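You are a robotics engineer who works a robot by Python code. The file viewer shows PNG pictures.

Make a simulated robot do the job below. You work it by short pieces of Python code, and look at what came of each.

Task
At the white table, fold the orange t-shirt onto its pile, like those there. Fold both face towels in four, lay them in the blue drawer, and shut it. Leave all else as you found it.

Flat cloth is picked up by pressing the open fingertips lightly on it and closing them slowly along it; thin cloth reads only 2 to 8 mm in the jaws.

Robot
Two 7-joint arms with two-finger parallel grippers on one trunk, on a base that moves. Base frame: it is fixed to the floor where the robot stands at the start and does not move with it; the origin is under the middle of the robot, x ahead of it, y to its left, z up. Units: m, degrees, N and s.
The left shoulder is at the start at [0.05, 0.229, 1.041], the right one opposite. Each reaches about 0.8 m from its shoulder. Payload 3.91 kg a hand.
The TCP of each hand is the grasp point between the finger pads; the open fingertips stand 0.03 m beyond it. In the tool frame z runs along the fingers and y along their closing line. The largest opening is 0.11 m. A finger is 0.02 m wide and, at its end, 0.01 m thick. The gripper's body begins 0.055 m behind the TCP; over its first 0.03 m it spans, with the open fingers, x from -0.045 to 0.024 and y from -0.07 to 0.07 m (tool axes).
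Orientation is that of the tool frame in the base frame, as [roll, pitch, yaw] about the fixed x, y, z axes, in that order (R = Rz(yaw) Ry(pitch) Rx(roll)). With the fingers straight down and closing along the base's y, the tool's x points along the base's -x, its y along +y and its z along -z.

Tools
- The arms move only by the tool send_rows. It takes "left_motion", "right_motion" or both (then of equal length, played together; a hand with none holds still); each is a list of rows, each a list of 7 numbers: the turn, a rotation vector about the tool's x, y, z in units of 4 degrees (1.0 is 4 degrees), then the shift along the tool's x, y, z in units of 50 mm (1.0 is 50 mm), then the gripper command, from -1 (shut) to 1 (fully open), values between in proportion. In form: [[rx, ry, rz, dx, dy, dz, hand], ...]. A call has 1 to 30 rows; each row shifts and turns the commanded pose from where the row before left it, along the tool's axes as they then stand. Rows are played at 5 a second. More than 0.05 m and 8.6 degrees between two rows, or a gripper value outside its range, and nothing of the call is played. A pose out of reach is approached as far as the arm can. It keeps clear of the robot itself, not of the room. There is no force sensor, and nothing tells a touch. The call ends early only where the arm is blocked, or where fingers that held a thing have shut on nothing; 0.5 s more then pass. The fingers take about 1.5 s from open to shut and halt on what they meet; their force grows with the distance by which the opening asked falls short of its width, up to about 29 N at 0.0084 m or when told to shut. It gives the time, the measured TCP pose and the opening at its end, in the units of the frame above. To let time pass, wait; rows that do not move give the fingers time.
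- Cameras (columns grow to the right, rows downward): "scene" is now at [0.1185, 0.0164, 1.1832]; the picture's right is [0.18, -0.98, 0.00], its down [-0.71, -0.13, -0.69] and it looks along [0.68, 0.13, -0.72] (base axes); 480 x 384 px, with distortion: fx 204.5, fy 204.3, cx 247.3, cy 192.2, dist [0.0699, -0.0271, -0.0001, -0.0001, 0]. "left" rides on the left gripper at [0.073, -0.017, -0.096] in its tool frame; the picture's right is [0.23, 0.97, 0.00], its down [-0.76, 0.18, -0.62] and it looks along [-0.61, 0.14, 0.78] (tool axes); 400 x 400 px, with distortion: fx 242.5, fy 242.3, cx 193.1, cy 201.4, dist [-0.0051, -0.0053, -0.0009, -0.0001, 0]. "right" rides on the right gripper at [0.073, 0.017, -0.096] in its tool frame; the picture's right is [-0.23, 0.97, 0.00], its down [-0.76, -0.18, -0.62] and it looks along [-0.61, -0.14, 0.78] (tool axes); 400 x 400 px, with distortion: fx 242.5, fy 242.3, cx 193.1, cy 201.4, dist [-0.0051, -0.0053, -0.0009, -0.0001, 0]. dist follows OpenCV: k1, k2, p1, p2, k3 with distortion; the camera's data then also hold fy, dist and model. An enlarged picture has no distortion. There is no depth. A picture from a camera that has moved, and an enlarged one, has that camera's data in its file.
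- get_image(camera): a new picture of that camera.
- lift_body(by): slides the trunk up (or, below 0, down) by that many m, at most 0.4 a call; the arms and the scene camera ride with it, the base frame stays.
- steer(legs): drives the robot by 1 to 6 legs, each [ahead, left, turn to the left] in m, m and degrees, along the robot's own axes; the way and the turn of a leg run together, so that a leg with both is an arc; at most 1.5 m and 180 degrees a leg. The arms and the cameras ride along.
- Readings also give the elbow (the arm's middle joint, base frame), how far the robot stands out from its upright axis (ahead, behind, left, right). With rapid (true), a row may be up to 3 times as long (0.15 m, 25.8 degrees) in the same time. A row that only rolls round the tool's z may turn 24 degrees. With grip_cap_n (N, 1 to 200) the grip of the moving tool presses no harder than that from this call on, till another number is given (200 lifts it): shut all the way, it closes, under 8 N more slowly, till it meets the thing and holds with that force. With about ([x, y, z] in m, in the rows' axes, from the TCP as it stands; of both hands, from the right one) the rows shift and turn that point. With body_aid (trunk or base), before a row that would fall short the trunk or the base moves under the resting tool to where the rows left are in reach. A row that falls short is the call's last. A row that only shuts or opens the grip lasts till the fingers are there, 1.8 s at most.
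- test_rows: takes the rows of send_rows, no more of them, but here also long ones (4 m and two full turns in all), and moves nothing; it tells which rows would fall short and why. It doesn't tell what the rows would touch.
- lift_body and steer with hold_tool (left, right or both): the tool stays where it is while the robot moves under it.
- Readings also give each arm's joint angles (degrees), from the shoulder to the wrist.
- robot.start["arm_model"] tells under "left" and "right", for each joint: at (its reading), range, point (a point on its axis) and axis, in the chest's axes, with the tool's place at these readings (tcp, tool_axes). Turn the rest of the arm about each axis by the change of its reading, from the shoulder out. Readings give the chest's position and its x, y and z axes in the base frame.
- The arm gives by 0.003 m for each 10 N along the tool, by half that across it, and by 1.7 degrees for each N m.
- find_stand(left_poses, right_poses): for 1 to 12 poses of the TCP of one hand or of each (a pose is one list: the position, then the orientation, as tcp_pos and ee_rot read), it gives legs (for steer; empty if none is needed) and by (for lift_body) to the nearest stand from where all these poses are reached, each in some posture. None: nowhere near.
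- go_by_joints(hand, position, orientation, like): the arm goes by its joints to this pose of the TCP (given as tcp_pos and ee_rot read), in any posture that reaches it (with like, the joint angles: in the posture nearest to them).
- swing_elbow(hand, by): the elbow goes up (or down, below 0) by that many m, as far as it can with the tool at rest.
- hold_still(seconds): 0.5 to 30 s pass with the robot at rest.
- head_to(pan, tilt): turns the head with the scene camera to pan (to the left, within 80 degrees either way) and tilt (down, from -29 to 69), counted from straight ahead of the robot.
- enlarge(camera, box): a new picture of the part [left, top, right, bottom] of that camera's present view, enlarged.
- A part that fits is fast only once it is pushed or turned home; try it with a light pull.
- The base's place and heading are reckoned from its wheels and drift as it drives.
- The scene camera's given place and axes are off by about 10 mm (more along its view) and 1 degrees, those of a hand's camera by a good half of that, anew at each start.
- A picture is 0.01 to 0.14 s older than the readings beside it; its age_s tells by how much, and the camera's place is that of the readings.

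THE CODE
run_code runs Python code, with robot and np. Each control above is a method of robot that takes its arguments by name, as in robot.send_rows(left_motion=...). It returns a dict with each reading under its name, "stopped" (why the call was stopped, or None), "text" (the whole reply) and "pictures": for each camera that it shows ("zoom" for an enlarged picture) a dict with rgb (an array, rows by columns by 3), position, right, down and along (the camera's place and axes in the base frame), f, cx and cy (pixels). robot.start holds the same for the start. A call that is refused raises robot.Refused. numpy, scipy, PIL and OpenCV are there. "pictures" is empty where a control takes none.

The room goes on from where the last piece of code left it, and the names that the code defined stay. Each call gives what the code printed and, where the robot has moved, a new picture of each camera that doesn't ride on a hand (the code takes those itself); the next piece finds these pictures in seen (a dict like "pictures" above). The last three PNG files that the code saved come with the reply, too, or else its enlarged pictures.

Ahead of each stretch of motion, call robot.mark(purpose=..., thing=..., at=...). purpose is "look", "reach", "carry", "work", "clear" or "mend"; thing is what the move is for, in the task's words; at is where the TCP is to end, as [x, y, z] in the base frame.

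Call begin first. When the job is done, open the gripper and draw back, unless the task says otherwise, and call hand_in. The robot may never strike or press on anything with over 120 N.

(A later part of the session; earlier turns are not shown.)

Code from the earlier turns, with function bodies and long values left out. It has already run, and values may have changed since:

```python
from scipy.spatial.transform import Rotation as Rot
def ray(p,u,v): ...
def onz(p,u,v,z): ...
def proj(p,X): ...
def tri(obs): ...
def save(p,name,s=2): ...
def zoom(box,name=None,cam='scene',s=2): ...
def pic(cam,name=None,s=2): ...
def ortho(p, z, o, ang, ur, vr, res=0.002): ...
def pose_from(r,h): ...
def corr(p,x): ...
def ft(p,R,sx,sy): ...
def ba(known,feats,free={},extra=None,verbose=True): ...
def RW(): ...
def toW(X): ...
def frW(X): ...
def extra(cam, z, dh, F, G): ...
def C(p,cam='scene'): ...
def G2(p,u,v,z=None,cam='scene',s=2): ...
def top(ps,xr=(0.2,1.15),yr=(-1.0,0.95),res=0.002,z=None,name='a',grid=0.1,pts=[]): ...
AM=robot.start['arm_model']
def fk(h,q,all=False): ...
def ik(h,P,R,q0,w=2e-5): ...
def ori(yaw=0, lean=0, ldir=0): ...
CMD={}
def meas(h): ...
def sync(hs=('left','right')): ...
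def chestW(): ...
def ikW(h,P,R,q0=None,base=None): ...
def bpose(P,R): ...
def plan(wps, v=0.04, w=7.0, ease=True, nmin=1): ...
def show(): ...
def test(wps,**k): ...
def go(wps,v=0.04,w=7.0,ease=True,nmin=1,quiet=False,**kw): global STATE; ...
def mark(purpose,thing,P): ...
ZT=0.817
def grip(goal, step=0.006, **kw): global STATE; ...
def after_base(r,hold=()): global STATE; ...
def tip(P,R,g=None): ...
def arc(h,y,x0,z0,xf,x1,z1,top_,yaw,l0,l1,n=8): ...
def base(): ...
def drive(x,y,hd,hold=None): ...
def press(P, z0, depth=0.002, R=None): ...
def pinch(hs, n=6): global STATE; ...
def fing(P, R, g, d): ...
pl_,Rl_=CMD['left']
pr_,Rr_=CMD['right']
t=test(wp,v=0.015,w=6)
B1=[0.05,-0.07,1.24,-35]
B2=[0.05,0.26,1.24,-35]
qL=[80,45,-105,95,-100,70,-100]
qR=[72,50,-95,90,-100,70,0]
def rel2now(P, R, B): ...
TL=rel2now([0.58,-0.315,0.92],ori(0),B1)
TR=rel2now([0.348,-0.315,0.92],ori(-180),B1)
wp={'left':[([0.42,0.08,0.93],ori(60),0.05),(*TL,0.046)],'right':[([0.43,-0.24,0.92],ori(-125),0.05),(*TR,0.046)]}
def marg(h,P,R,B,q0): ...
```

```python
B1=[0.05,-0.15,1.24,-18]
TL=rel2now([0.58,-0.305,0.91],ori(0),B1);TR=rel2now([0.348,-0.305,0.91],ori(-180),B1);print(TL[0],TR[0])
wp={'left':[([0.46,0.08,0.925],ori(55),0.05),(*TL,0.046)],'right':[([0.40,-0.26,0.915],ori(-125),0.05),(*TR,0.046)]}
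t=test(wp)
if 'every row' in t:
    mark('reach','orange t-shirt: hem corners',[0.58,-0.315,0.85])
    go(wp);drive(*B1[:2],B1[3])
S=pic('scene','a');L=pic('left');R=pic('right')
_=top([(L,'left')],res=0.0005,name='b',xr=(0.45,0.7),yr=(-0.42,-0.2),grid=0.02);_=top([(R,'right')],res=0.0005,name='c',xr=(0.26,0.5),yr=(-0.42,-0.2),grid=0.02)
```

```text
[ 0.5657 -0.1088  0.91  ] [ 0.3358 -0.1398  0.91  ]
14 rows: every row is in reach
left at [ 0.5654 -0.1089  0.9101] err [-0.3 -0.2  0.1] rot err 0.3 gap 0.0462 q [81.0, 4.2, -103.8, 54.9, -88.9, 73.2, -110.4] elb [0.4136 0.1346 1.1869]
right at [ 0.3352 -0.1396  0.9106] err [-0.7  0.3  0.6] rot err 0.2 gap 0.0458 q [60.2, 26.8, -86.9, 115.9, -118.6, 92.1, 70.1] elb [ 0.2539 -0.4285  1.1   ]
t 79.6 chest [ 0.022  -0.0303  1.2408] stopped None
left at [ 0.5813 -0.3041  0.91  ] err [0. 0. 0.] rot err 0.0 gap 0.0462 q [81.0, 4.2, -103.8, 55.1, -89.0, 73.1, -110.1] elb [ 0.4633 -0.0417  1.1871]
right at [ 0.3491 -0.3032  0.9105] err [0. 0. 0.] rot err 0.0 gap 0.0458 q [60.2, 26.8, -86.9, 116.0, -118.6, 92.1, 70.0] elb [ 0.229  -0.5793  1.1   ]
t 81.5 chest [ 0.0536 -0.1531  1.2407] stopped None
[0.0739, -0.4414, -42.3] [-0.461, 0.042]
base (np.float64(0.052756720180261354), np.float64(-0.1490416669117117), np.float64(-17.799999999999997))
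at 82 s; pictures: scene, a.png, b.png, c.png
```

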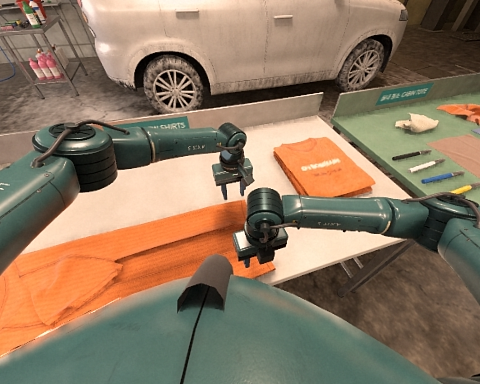

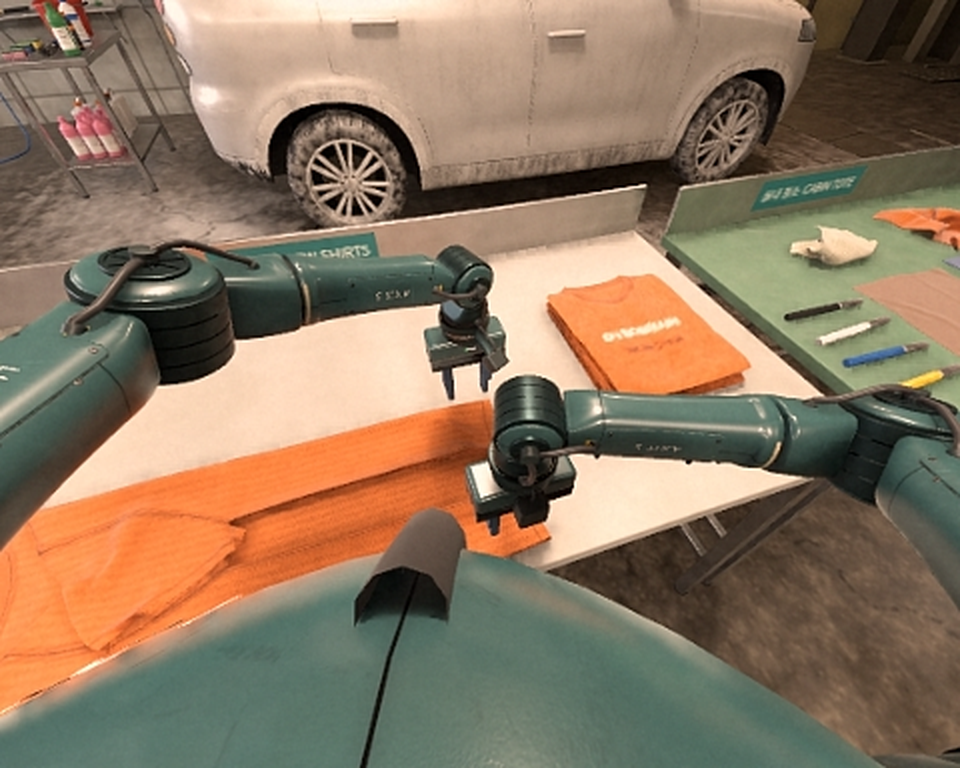

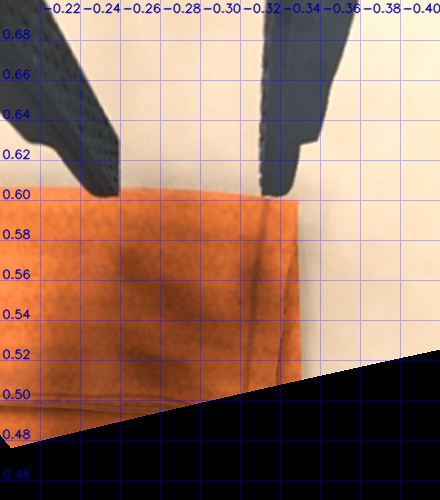

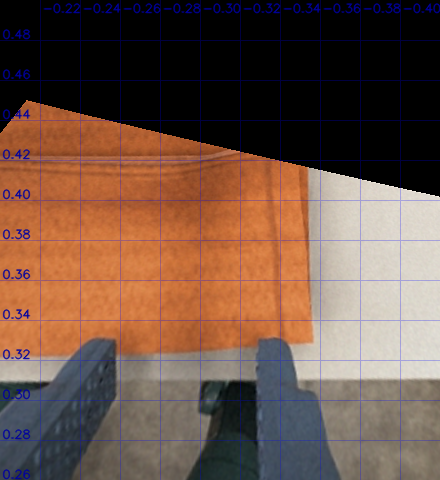

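```python
PL=np.array([0.580,-0.309]);PR=np.array([0.350,-0.315])
CMD['left']=(CMD['left'][0],ori(0));CMD['right']=(CMD['right'][0],ori(-180));sync()
go({'left':[([*PL,0.875],ori(0))],'right':[([*PR,0.875],ori(-180))]},v=0.03,quiet=True)
press({'left':PL,'right':PR},{'left':0.851,'right':0.849})
mark('work','orange t-shirt: pinch the hem',[*PL,0.85])
pinch(['left','right'],n=3)
L=pic('left','b');R=pic('right','c')
```

```text
{'left': (np.float64(0.8539), np.float64(0.0029)), 'right': (np.float64(0.8508), np.float64(0.0018))}
left at [ 0.5803 -0.3092  0.8539] err [ 0.3 -0.2  2.9] rot err 0.3 gap 0.0084 q [74.7, -0.3, -105.4, 45.7, -90.9, 68.3, -113.7] elb [ 0.4485 -0.0615  1.154 ]
right at [ 0.3503 -0.3149  0.8519] err [0.3 0.1 2.9] rot err 0.3 gap 0.008 q [55.4, 28.0, -90.6, 109.7, -124.5, 84.8, 65.3] elb [ 0.2128 -0.5801  1.0799]
t 90.2 chest [ 0.0526 -0.1527  1.2408] stopped None
at 90 s; pictures: scene, b.png, c.png
```

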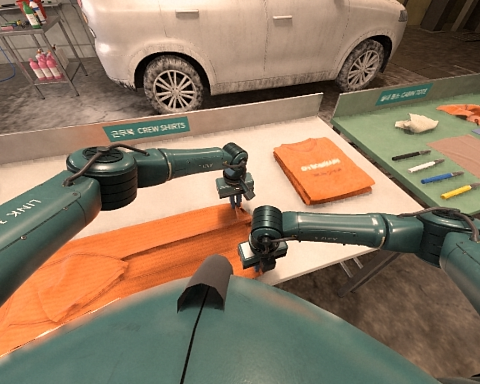

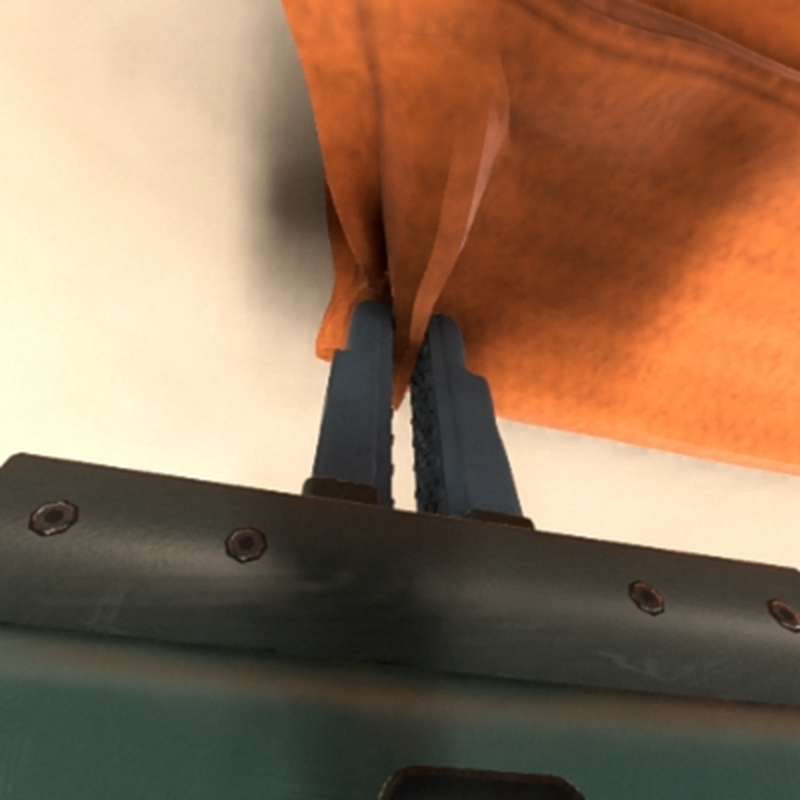

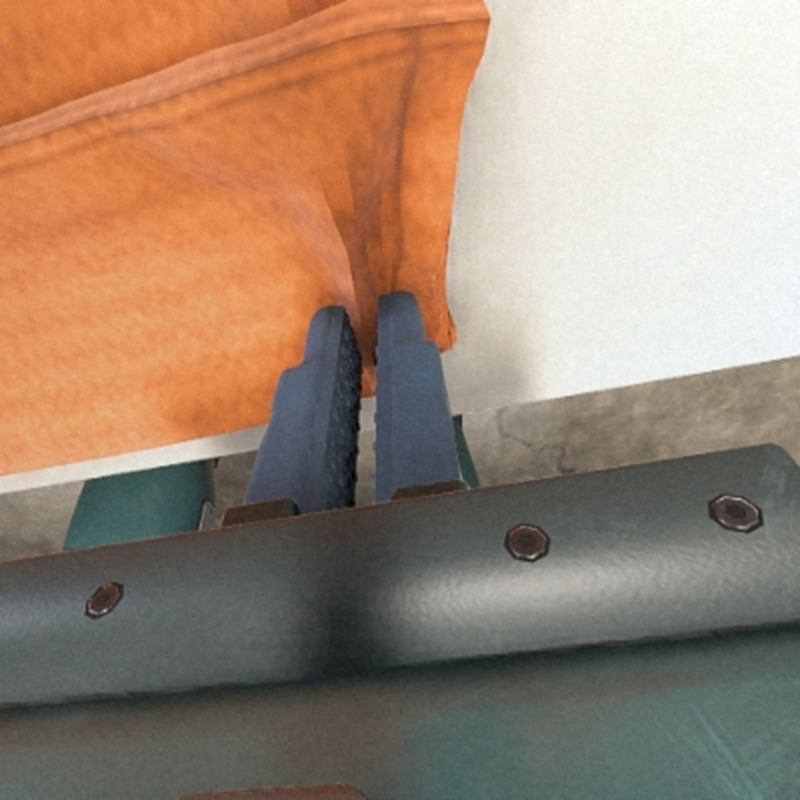

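```python
mark('work','orange t-shirt: fold hem up to the collar',[0.58,0.28,0.87])
def both(y,z,ln,dy=0.0,g=None): return tip([0.580,y+0.003,z+0.002],ori(0,ln,-90),g),tip([0.350,y-0.003+dy,z],ori(-180,ln,-90),g)
def pair(L): return {'left':[a for a,b in L],'right':[b for a,b in L]}
wp=pair([both(-0.305,0.86,2),both(-0.27,0.93,7),both(-0.215,0.985,12)])
t=test(wp,v=0.025)
if 'every row' in t: go(wp,v=0.025)
S=pic('scene');zoom([120,150,320,310],'a');L=pic('left','b');R=pic('right','c')
```

```text
10 rows: every row is in reach
left at [ 0.5801 -0.2056  1.0169] err [0.1 0.1 0.6] rot err 0.2 gap 0.008 q [90.5, 33.5, -97.4, 88.9, -85.7, 71.4, -107.4] elb [0.4754 0.1131 1.2399]
right at [ 0.3492 -0.212   1.0146] err [-0.8 -0.2  0.3] rot err 0.2 gap 0.0077 q [86.6, 1.7, -94.7, 109.2, -94.8, 98.5, 89.7] elb [ 0.3287 -0.4723  1.22  ]
t 92.8 chest [ 0.0535 -0.1534  1.24  ] stopped None
at 93 s; pictures: scene, a.png, b.png, c.png
```

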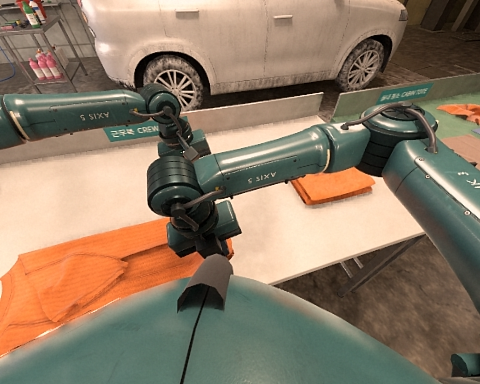

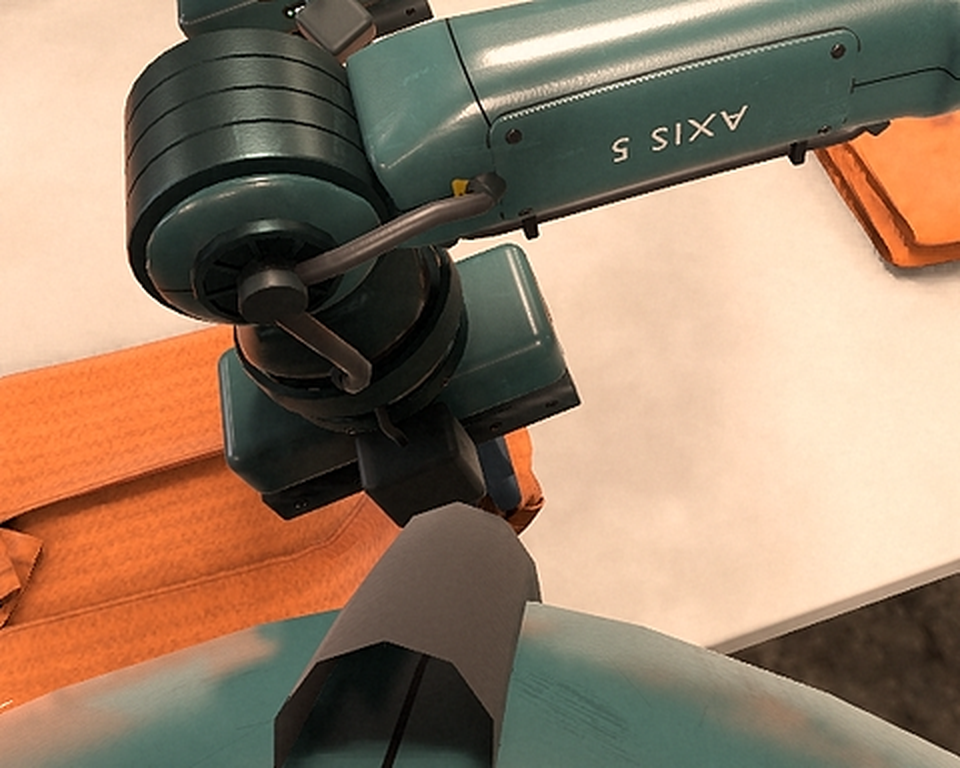

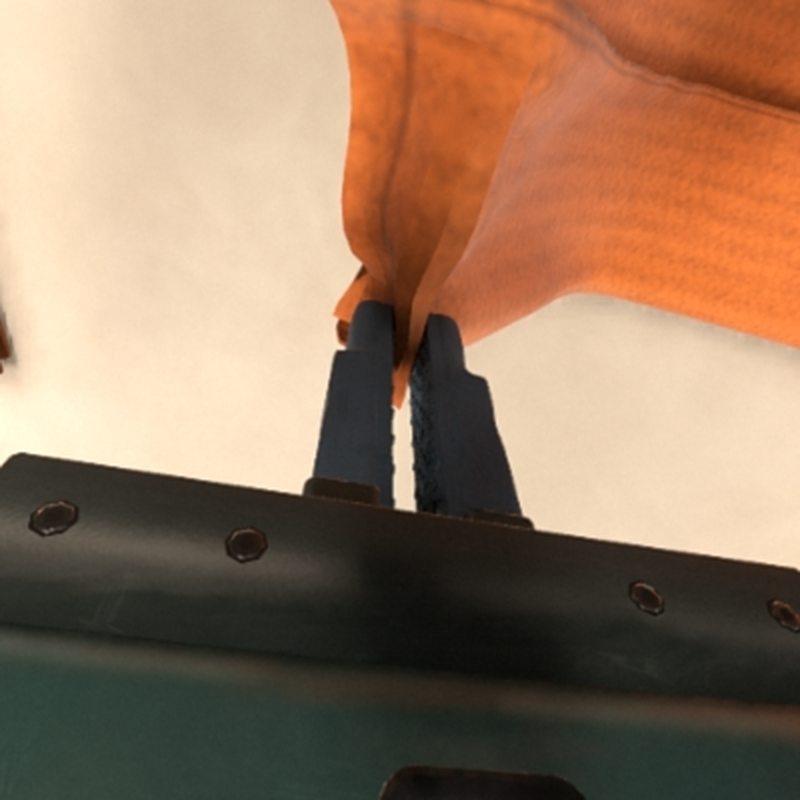

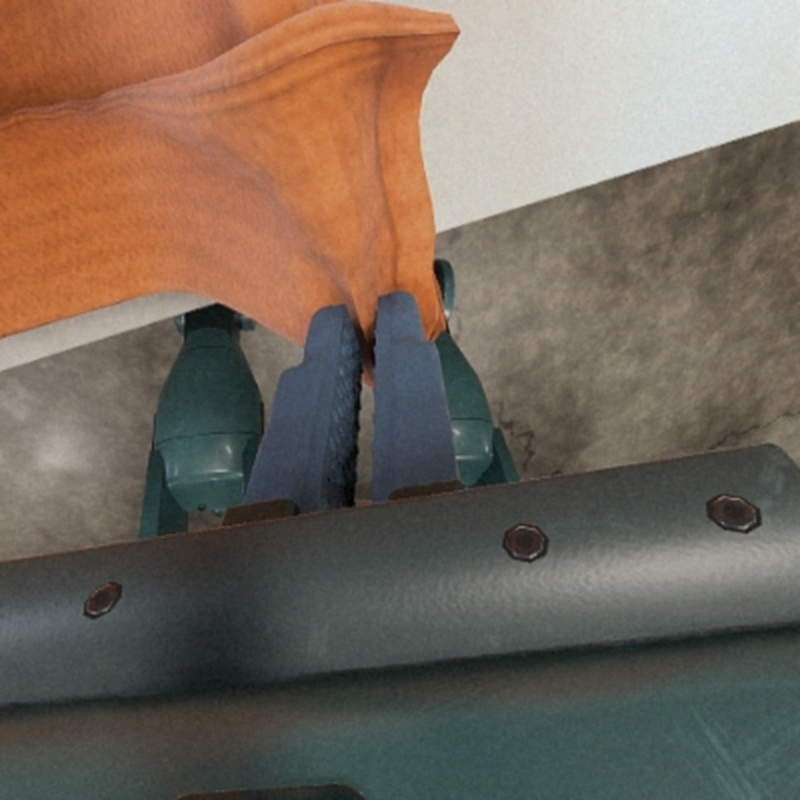

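```python
for u,v in [(180,322),(252,322),(445,262),(445,310)]:
    for z in (0.05,0.1):
        X=G2(R,u,v,z,'right');x0,y0,h0=base();d=X[:2]-[x0,y0];c,s=np.cos(np.radians(h0)),np.sin(np.radians(h0));print(z,np.round([c*d[0]+s*d[1],-s*d[0]+c*d[1]],3),end=' ')
    print()
x0,y0,h0=base()
drive(x0,y0+0.39,h0)
S=pic('scene','a');L=pic('left','b');R=pic('right','c')
```

```text
0.05 [-0.141  0.267] 0.1 [-0.117  0.257] 
0.05 [-0.144  0.111] 0.1 [-0.12   0.108] 
0.05 [ 0.001 -0.336] 0.1 [ 0.019 -0.318] 
0.05 [-0.12  -0.355] 0.1 [-0.097 -0.336] 
left at [0.5799 0.1819 1.0167] err [0. 0. 0.] rot err 0.0 gap 0.008 q [90.5, 33.5, -97.4, 88.9, -85.7, 71.3, -107.4] elb [0.4776 0.5009 1.24  ]
right at [0.349  0.1772 1.0146] err [0. 0. 0.] rot err 0.0 gap 0.0077 q [86.6, 1.8, -94.7, 109.2, -94.8, 98.5, 89.7] elb [ 0.3271 -0.0828  1.22  ]
t 97.0 chest [0.0536 0.2374 1.24  ] stopped None
[0.2367, -0.088, -42.8] [-0.46, 0.043]
base (np.float64(0.05434582312424771), np.float64(0.24005070612049442), np.float64(-18.299999999999997))
at 98 s; pictures: scene, a.png, b.png, c.png
```

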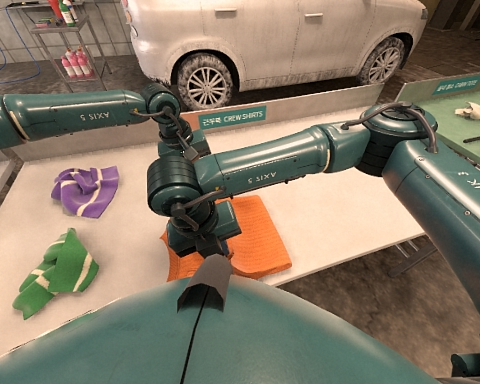

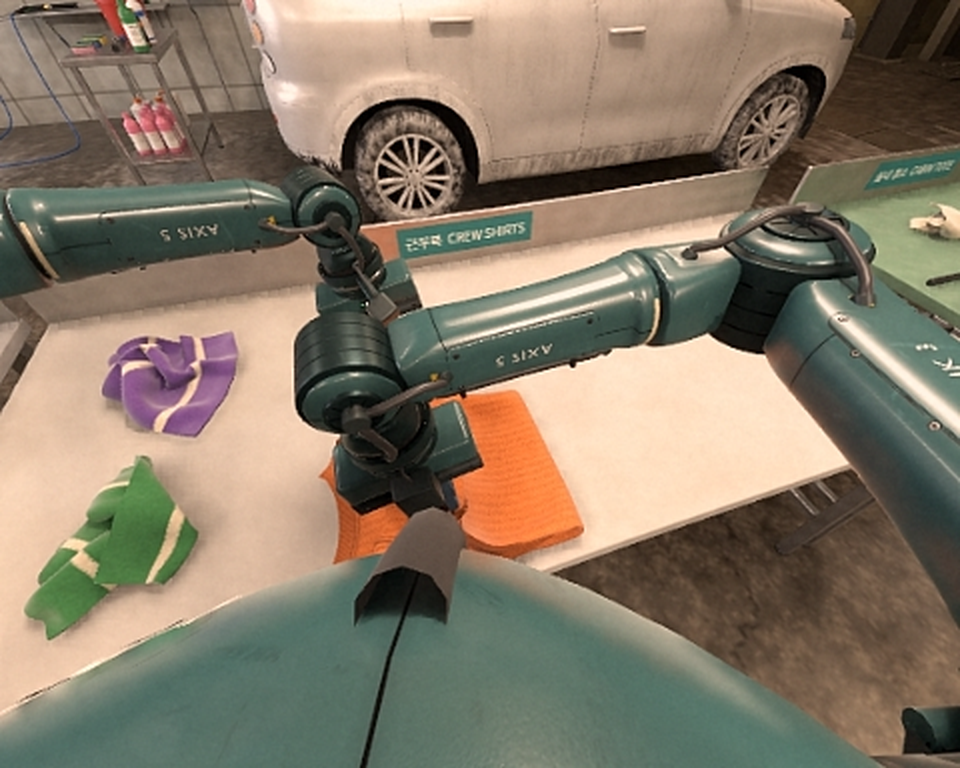

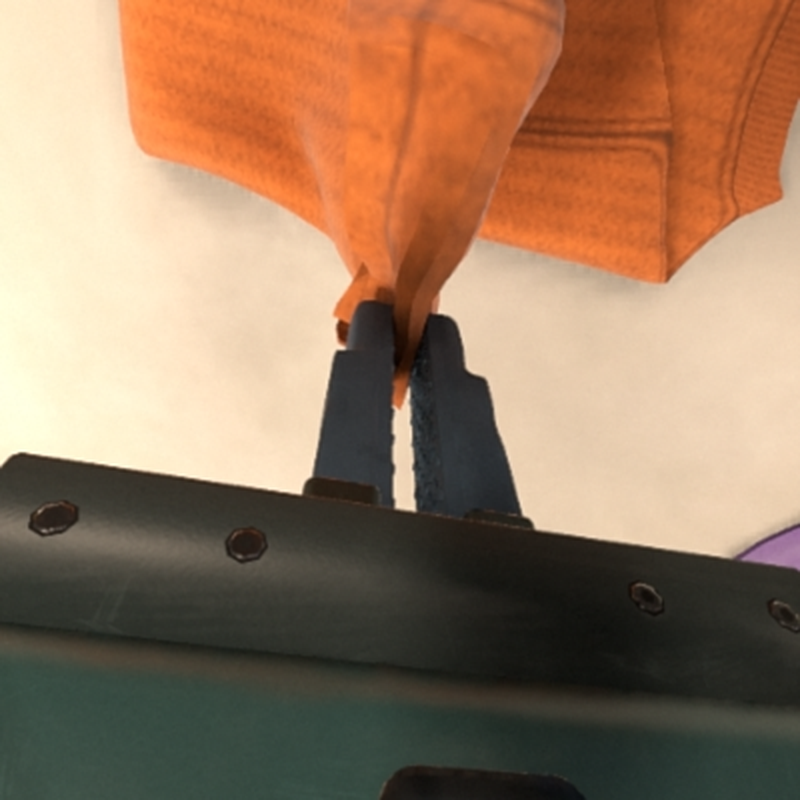

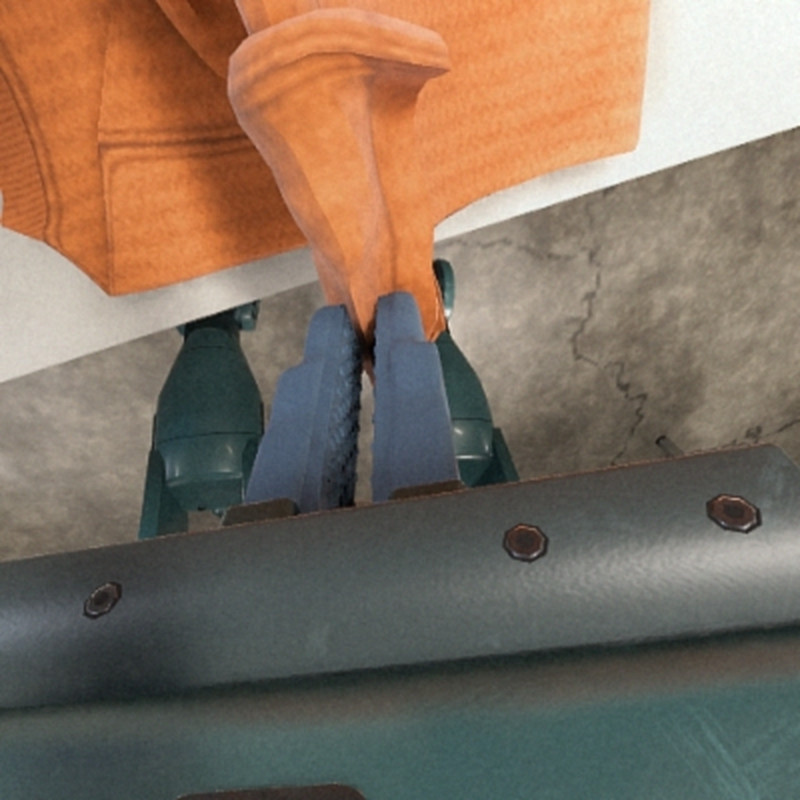

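```python
print('far shoulder',G2(L,666,283,0.824,'left'),'far collar',G2(L,781,197,0.819,'left'),'far fold',G2(L,140,152,0.835,'left'))
print('near shoulder',G2(R,110,295,0.824,'right'),'near collar',G2(R,2,226,0.819,'right'),'near fold',G2(R,637,150,0.835,'right'),'edge',G2(R,0,383,ZT-0.002,'right'),G2(R,799,127,ZT-0.002,'right'))
print('scene',G2(S,583,532,0.83),G2(S,518,391,0.83),G2(S,320,475,0.819))
```

```text
far shoulder [0.5872 0.3023 0.824 ] far collar [0.5321 0.3323 0.819 ] far fold [ 0.5974 -0.011   0.835 ]
near shoulder [0.3337 0.3002 0.824 ] near collar [0.3821 0.3314 0.819 ] near fold [ 0.3275 -0.0128  0.835 ] edge [0.2998 0.3949 0.815 ] [ 0.3047 -0.1401  0.815 ]
scene [ 0.3229 -0.0098  0.83  ] [ 0.5928 -0.0148  0.83  ] [0.5336 0.3335 0.819 ]
at 98 s; pictures: none, as the robot has not moved
```

```python
def both(y,z,ln,dx=0.0,g=None): return tip([0.578+dx,y+0.001,z+0.002],ori(0,ln,-90),g),tip([0.347+dx,y-0.001,z],ori(-180,ln,-90),g)
for ln in (32,28,24,20):
    wp=pair([both(0.222,0.945,12+(ln-12)*0.4),both(0.252,0.895,12+(ln-12)*0.8),both(0.266,0.848,ln)])
    t=test(wp,v=0.02)
    if 'every row' in t: go(wp,v=0.02);break
S=pic('scene');zoom([120,170,320,330],'a');L=pic('left','b');R=pic('right','c')
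```

```text
11 rows: right hand would fall short: row 8, 9, 10, 11 (row 8: the arm would meet the robot's body; short by 0.005 m and 1.0 degrees; no clear posture reaches the last pose from here; it does with the base 0.071 m ahead and 0.071 to the left; it does with the tool turned by [14.0, -6.0, 0.0] degrees about the base axes; with body_aid the robot looks for a place from which the rows are in reach)
11 rows: right hand would fall short: row 9, 10, 11 (row 9: the arm would meet the robot's body; short by 0.006 m and 0.0 degrees; no clear posture reaches the last pose from here; it does with the base 0.071 m ahead and 0.071 to the left; it does with the tool turned by [14.0, -6.0, 0.0] degrees about the base axes; with body_aid the robot looks for a place from which the rows are in reach)
11 rows: right hand would fall short: row 11 (row 11: the arm would meet the robot's body; short by 0.009 m and 0.0 degrees; the last pose is in reach with the trunk moved by -0.05 m; with body_aid the robot looks for a place from which the rows are in reach)
11 rows: every row is in reach
left at [0.5785 0.2766 0.8778] err [ 0.5 -0.7 -0.4] rot err 0.4 gap 0.008 q [73.1, 48.6, -99.9, 91.0, -91.2, 50.7, -121.8] elb [0.4411 0.581  1.1732]
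right at [0.3466 0.275  0.8763] err [-0.4 -0.3  0.1] rot err 0.4 gap 0.0077 q [72.4, -23.4, -112.2, 78.6, -103.9, 92.4, 89.2] elb [0.3219 0.054  1.149 ]
t 100.7 chest [0.0537 0.2367 1.2402] stopped None
at 101 s; pictures: scene, a.png, b.png, c.png
```

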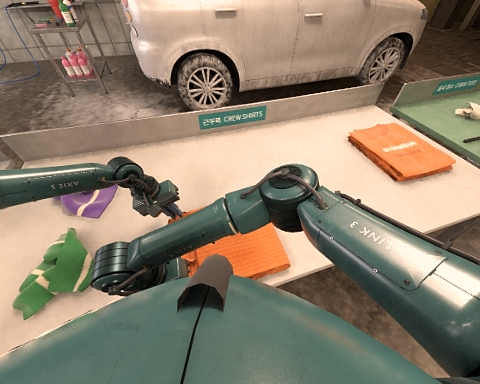

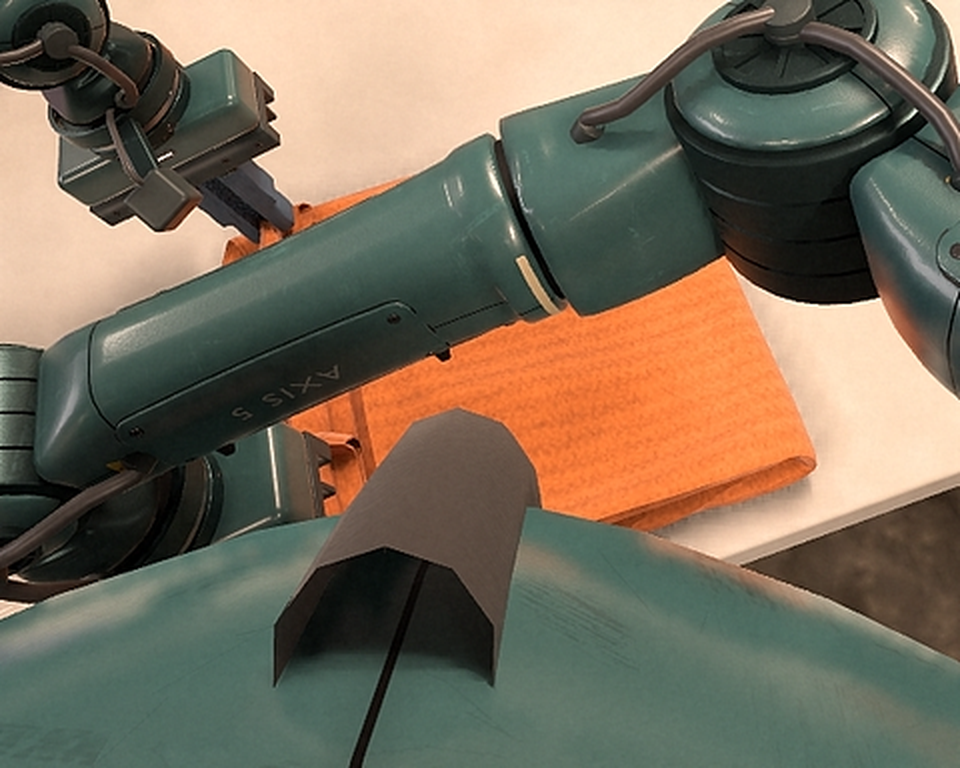

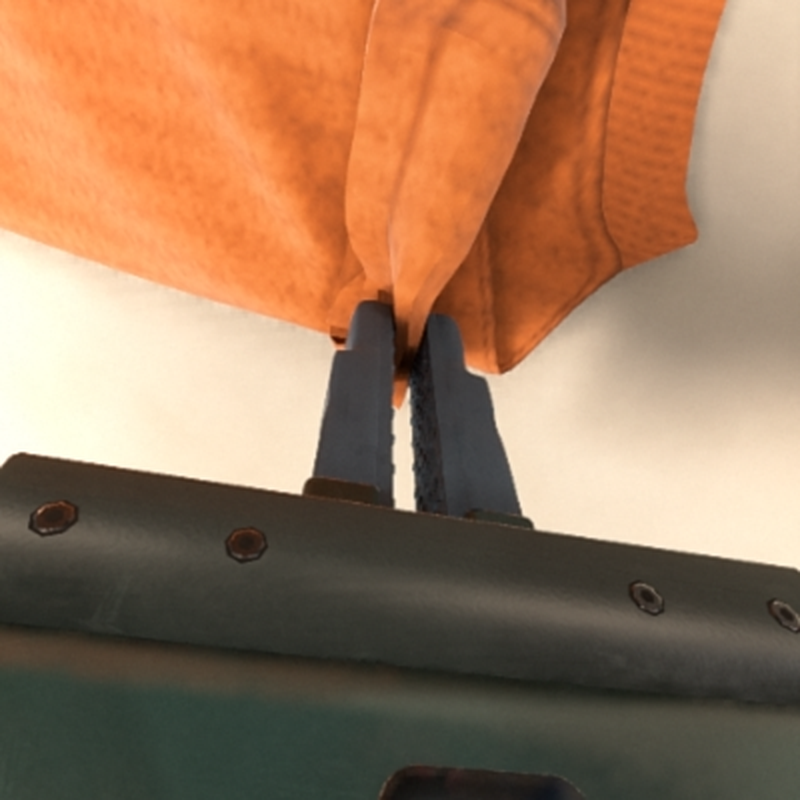

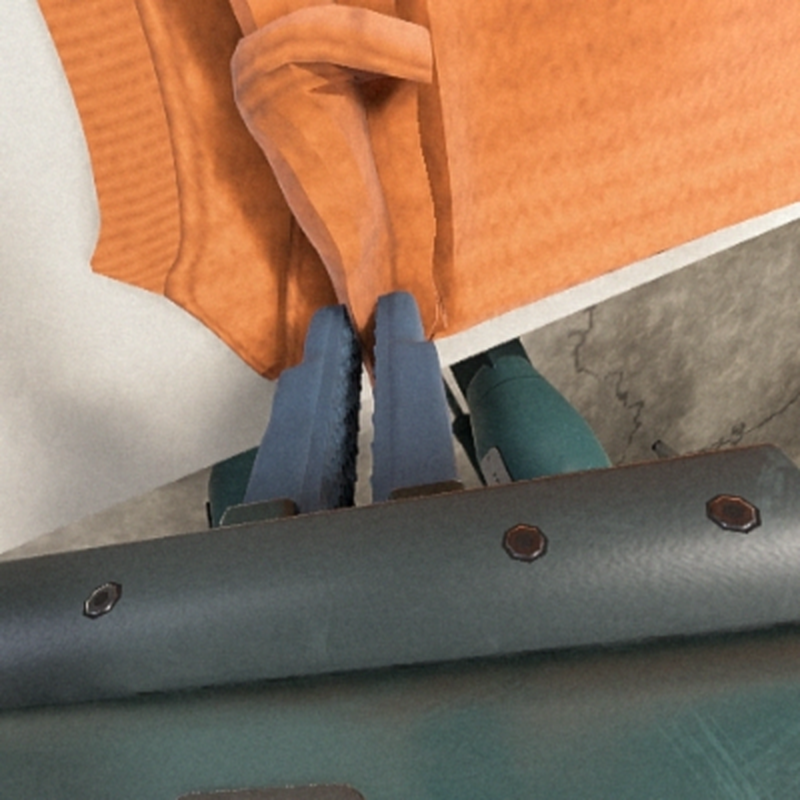

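```python
pl_,Rl_=CMD['left'];pr_,Rr_=CMD['right']
def bf(y,z,ln,g): return fing([0.576,y+0.001,z+0.002],ori(0,ln,-90),g,[0,-1,0]),fing([0.350,y-0.001,z],ori(-180,ln,-90),g,[0,-1,0])
wp=pair([((pl_+[0,0.001,0.004],None,0.04),(pr_+[0,0.0,0.004],None,0.04)),bf(0.228,0.864,5,0.072),bf(0.220,0.840,-9,0.078),bf(0.265,0.838,-12,0.072),bf(0.318,0.838,-14,0.062),bf(0.338,0.862,-14,0.055)])
t=test(wp,v=0.015,w=6)
mark('work','orange t-shirt: let go and smooth the hem',[0.576,0.36,0.89])
if 'every row' in t: go(wp,v=0.015,w=6)
S=pic('scene');zoom([120,170,320,330],'a');L=pic('left','b');R=pic('right','c')
```

```text
17 rows: every row is in reach
left at [0.5766 0.3586 0.8998] err [0.6 0.2 0. ] rot err 0.2 gap 0.0549 q [85.3, 44.2, -112.0, 92.7, -100.3, 78.0, -109.7] elb [0.4582 0.5581 1.212 ]
right at [0.3497 0.3566 0.8974] err [-0.3  0.2 -0.4] rot err 0.1 gap 0.0549 q [67.3, -15.3, -101.8, 86.6, -110.8, 69.7, 87.0] elb [0.3168 0.0146 1.122 ]
t 104.7 chest [0.0536 0.2365 1.2394] stopped None
at 106 s; pictures: scene, a.png, b.png, c.png
```

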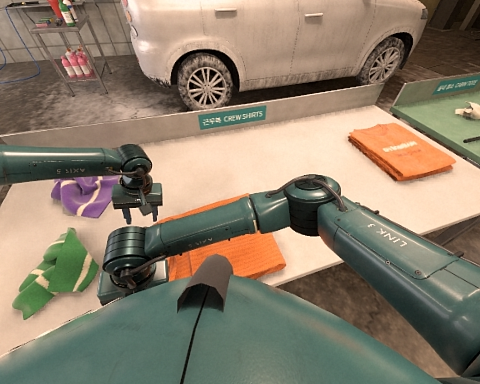

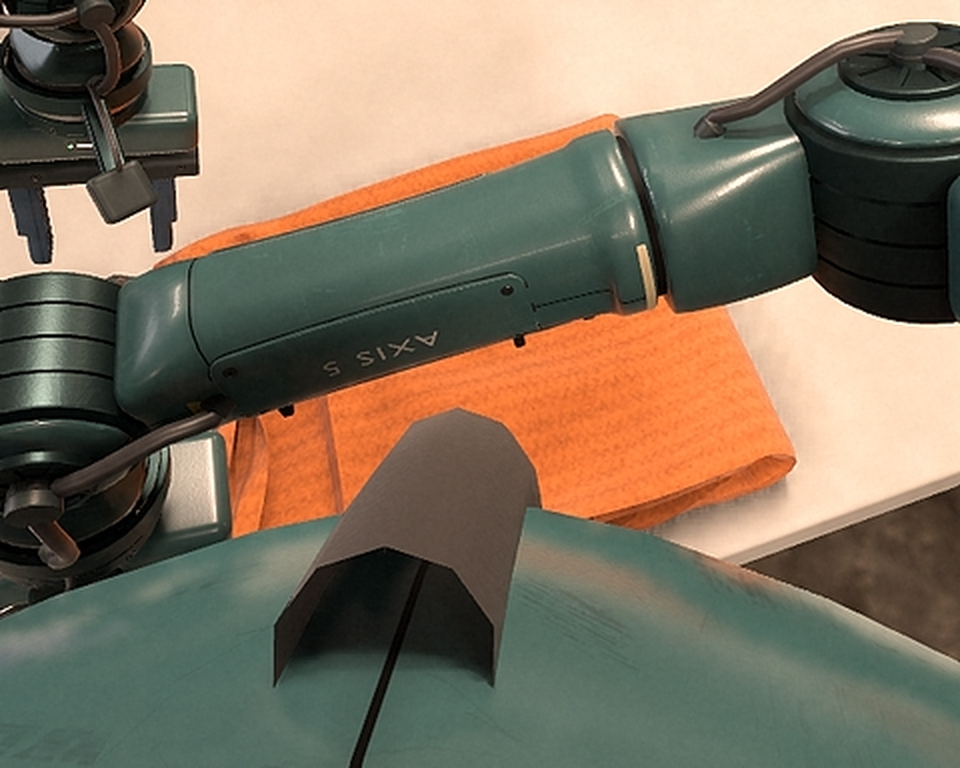

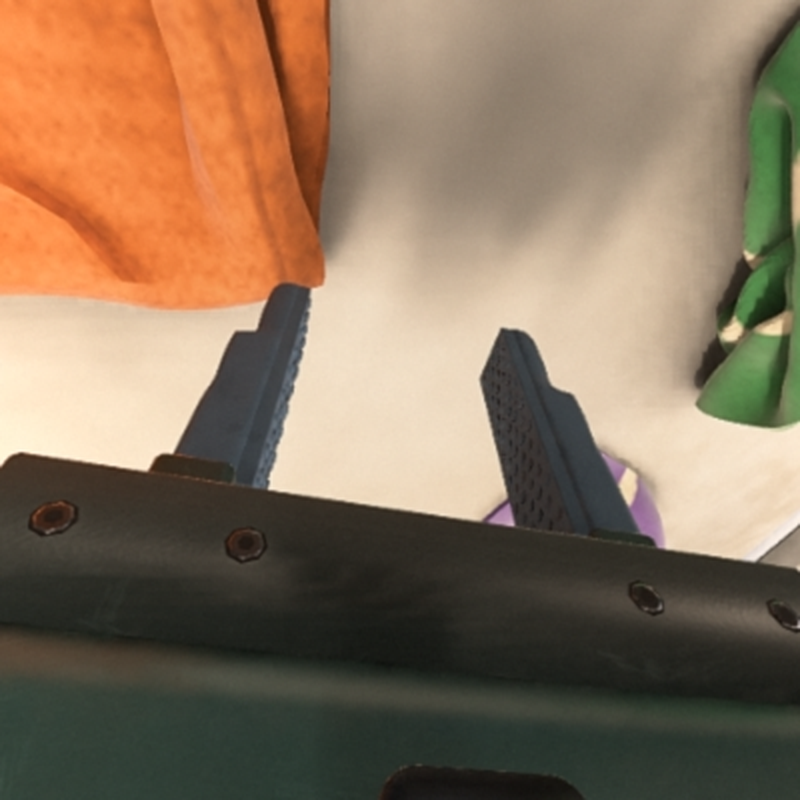

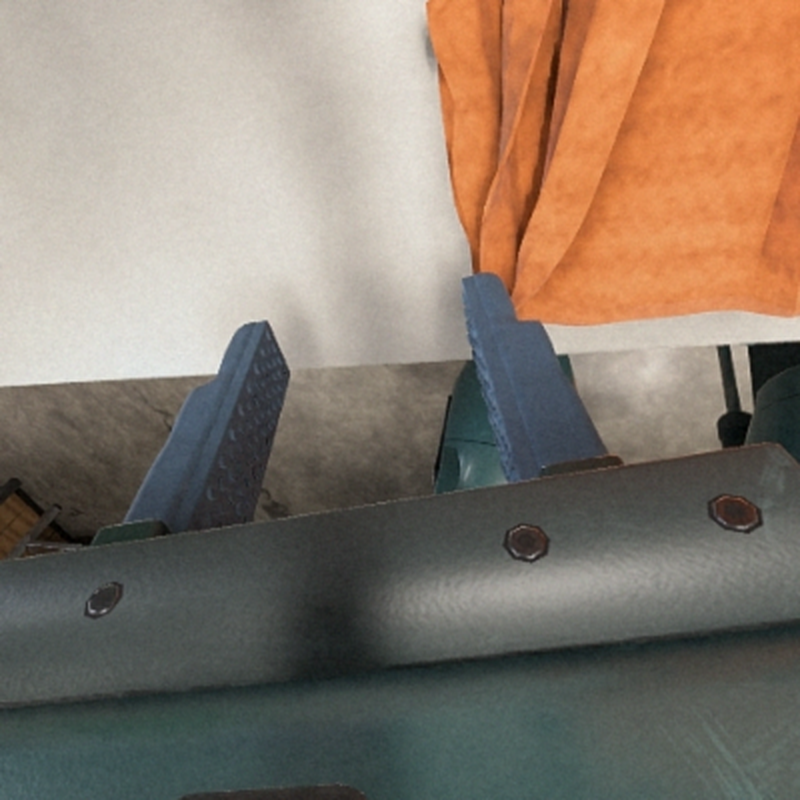

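```python
mark('reach','orange t-shirt: folded edge',[0.58,0.02,0.86])
wp={'left':[([0.578,0.31,0.935],ori(0,-6,-90)),([0.58,0.10,0.935],ori(0),0.06)],'right':[([0.349,0.30,0.935],ori(-180,-6,-90)),([0.348,0.09,0.935],ori(-180),0.06)]}
t=test(wp)
if 'every row' in t: go(wp)
S=pic('scene');Za=zoom([130,190,290,318],'a');L=pic('left','b');R=pic('right','c')
```

```text
9 rows: every row is in reach
left at [0.5794 0.0992 0.9349] err [-0.6 -0.8 -0.1] rot err 0.2 gap 0.0581 q [82.6, 9.1, -100.8, 62.6, -91.0, 76.1, -107.3] elb [0.473  0.3713 1.1979]
right at [0.3478 0.0899 0.9351] err [-0.2 -0.1  0.1] rot err 0.2 gap 0.0577 q [79.8, 25.0, -102.8, 117.9, -106.7, 79.4, 77.3] elb [ 0.2642 -0.1929  1.1851]
t 107.8 chest [0.0537 0.2368 1.241 ] stopped None
at 108 s; pictures: scene, a.png, b.png, c.png
```

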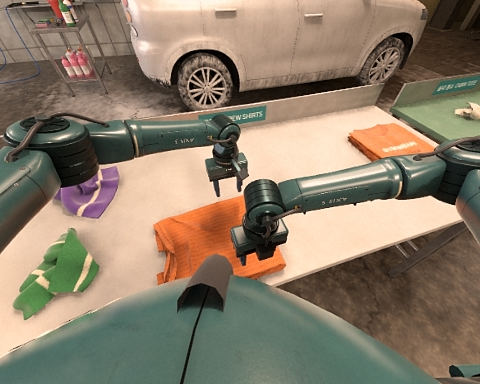

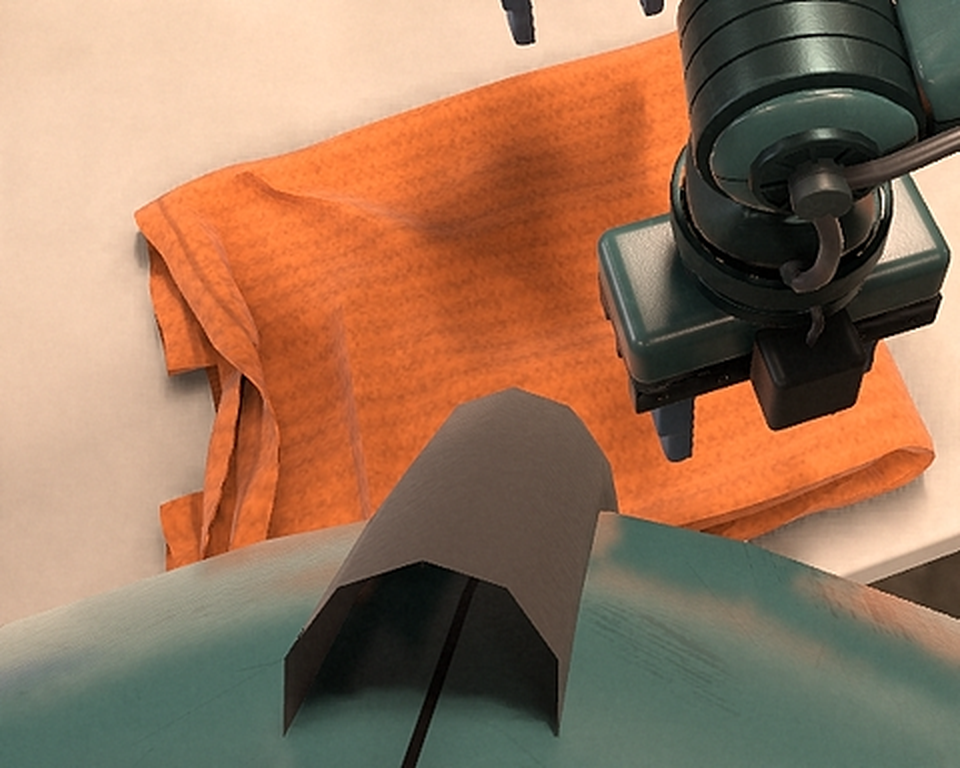

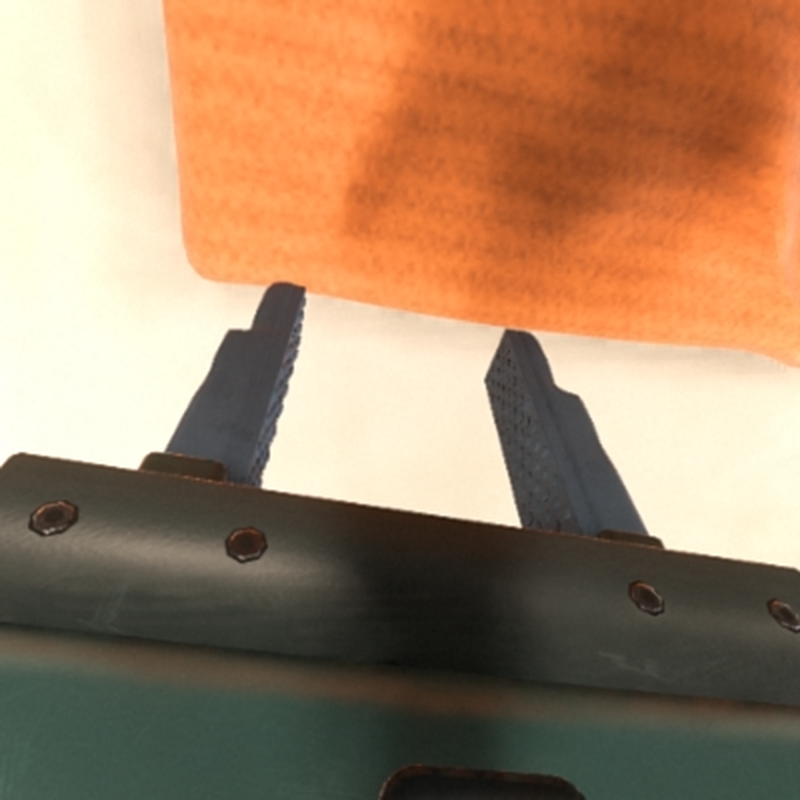

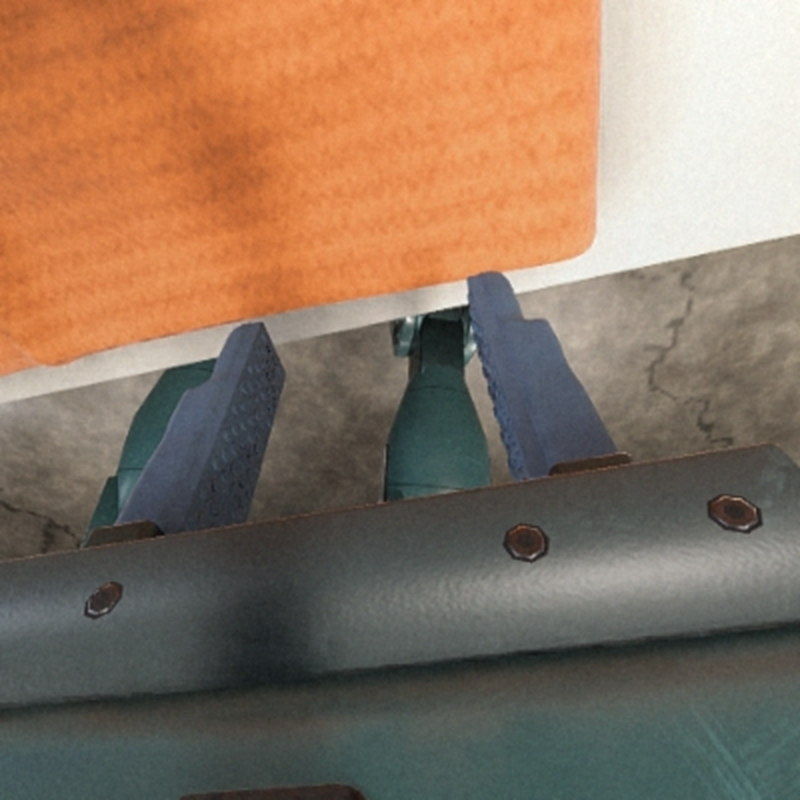

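```python
La,Ra=L,R
x0,y0,h0=base();drive(x0+0.005,y0-0.085,h0)
L=pic('left');R=pic('right')
_=top([(L,'left')],res=0.0005,name='b',xr=(0.45,0.7),yr=(-0.08,0.14),grid=0.02,z=0.83);_=top([(R,'right')],res=0.0005,name='c',xr=(0.26,0.5),yr=(-0.08,0.14),grid=0.02,z=0.83)
S=pic('scene','a')
```

```text
left at [0.5847 0.0148 0.9349] err [0. 0. 0.] rot err 0.0 gap 0.0581 q [82.7, 9.3, -100.8, 62.7, -91.1, 76.0, -107.2] elb [0.4783 0.2871 1.1979]
right at [0.3531 0.0049 0.9347] err [0. 0. 0.] rot err 0.0 gap 0.0577 q [79.8, 24.9, -102.8, 117.9, -106.7, 79.5, 77.3] elb [ 0.2688 -0.2777  1.1851]
t 109.4 chest [0.059  0.1519 1.241 ] stopped None
[0.2072, -0.1679, -42.9] [-0.461, 0.042]
base (np.float64(0.06063595572162319), np.float64(0.15511134991909956), np.float64(-18.4))
at 109 s; pictures: scene, b.png, c.png, a.png
```

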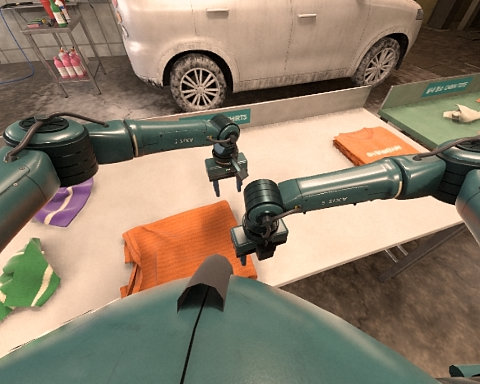

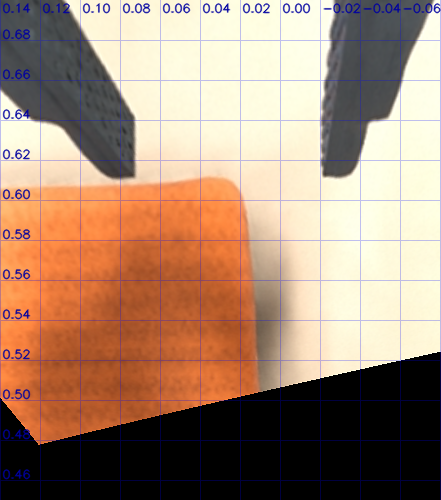

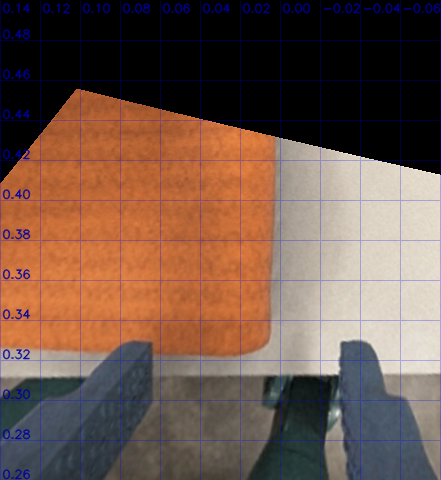

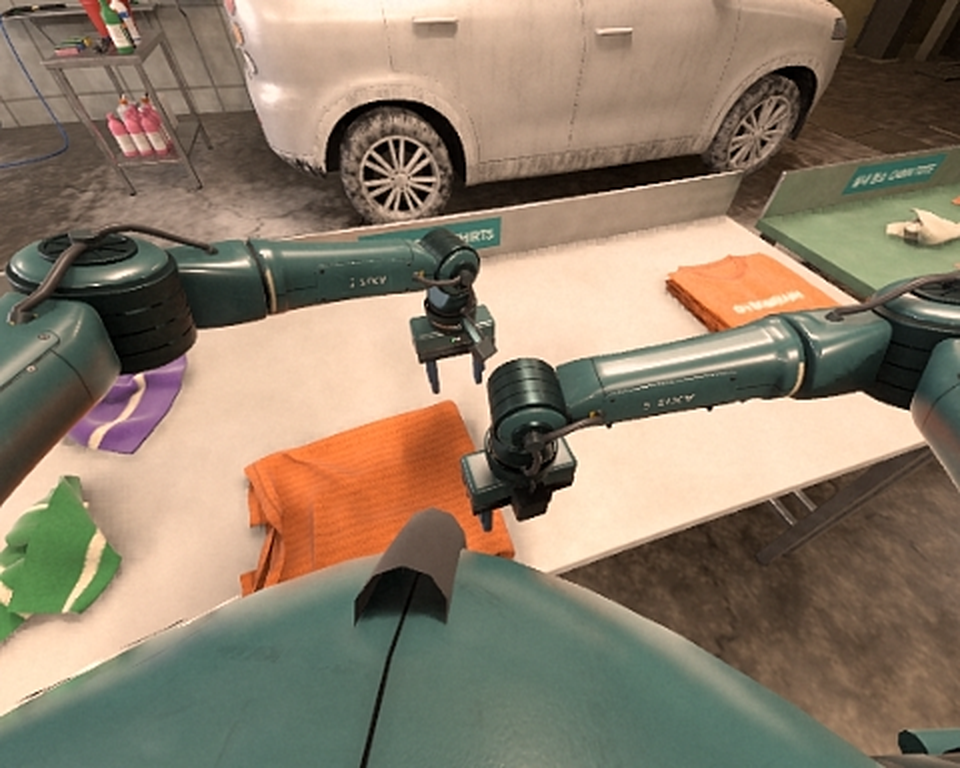

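```python
PL=np.array([0.580,0.034]);PR=np.array([0.350,0.021])
go({'left':[([*PL,0.885],ori(0),0.058)],'right':[([*PR,0.885],ori(-180),0.053)]},v=0.03,quiet=True)
press({'left':PL,'right':PR},{'left':0.857,'right':0.854})
pic('left','a')
mark('reach','orange t-shirt: pinch the folded edge',[*PL,0.855])
pinch(['left','right'],n=3)
L=pic('left','b');R=pic('right','c')
```

```text
{'left': (np.float64(0.8584), np.float64(0.0014)), 'right': (np.float64(0.8558), np.float64(0.0018))}
left at [0.5795 0.0337 0.8586] err [-0.5 -0.3  1.6] rot err 0.3 gap 0.008 q [75.3, 9.6, -103.9, 60.1, -95.1, 68.7, -108.4] elb [0.4708 0.2915 1.158 ]
right at [0.3499 0.0221 0.8566] err [-0.1  1.1  2.6] rot err 0.3 gap 0.0077 q [70.9, 20.3, -108.2, 109.6, -116.4, 73.9, 77.9] elb [ 0.2708 -0.2537  1.138 ]
t 114.5 chest [0.0584 0.1523 1.241 ] stopped None
at 115 s; pictures: scene, a.png, b.png, c.png
```

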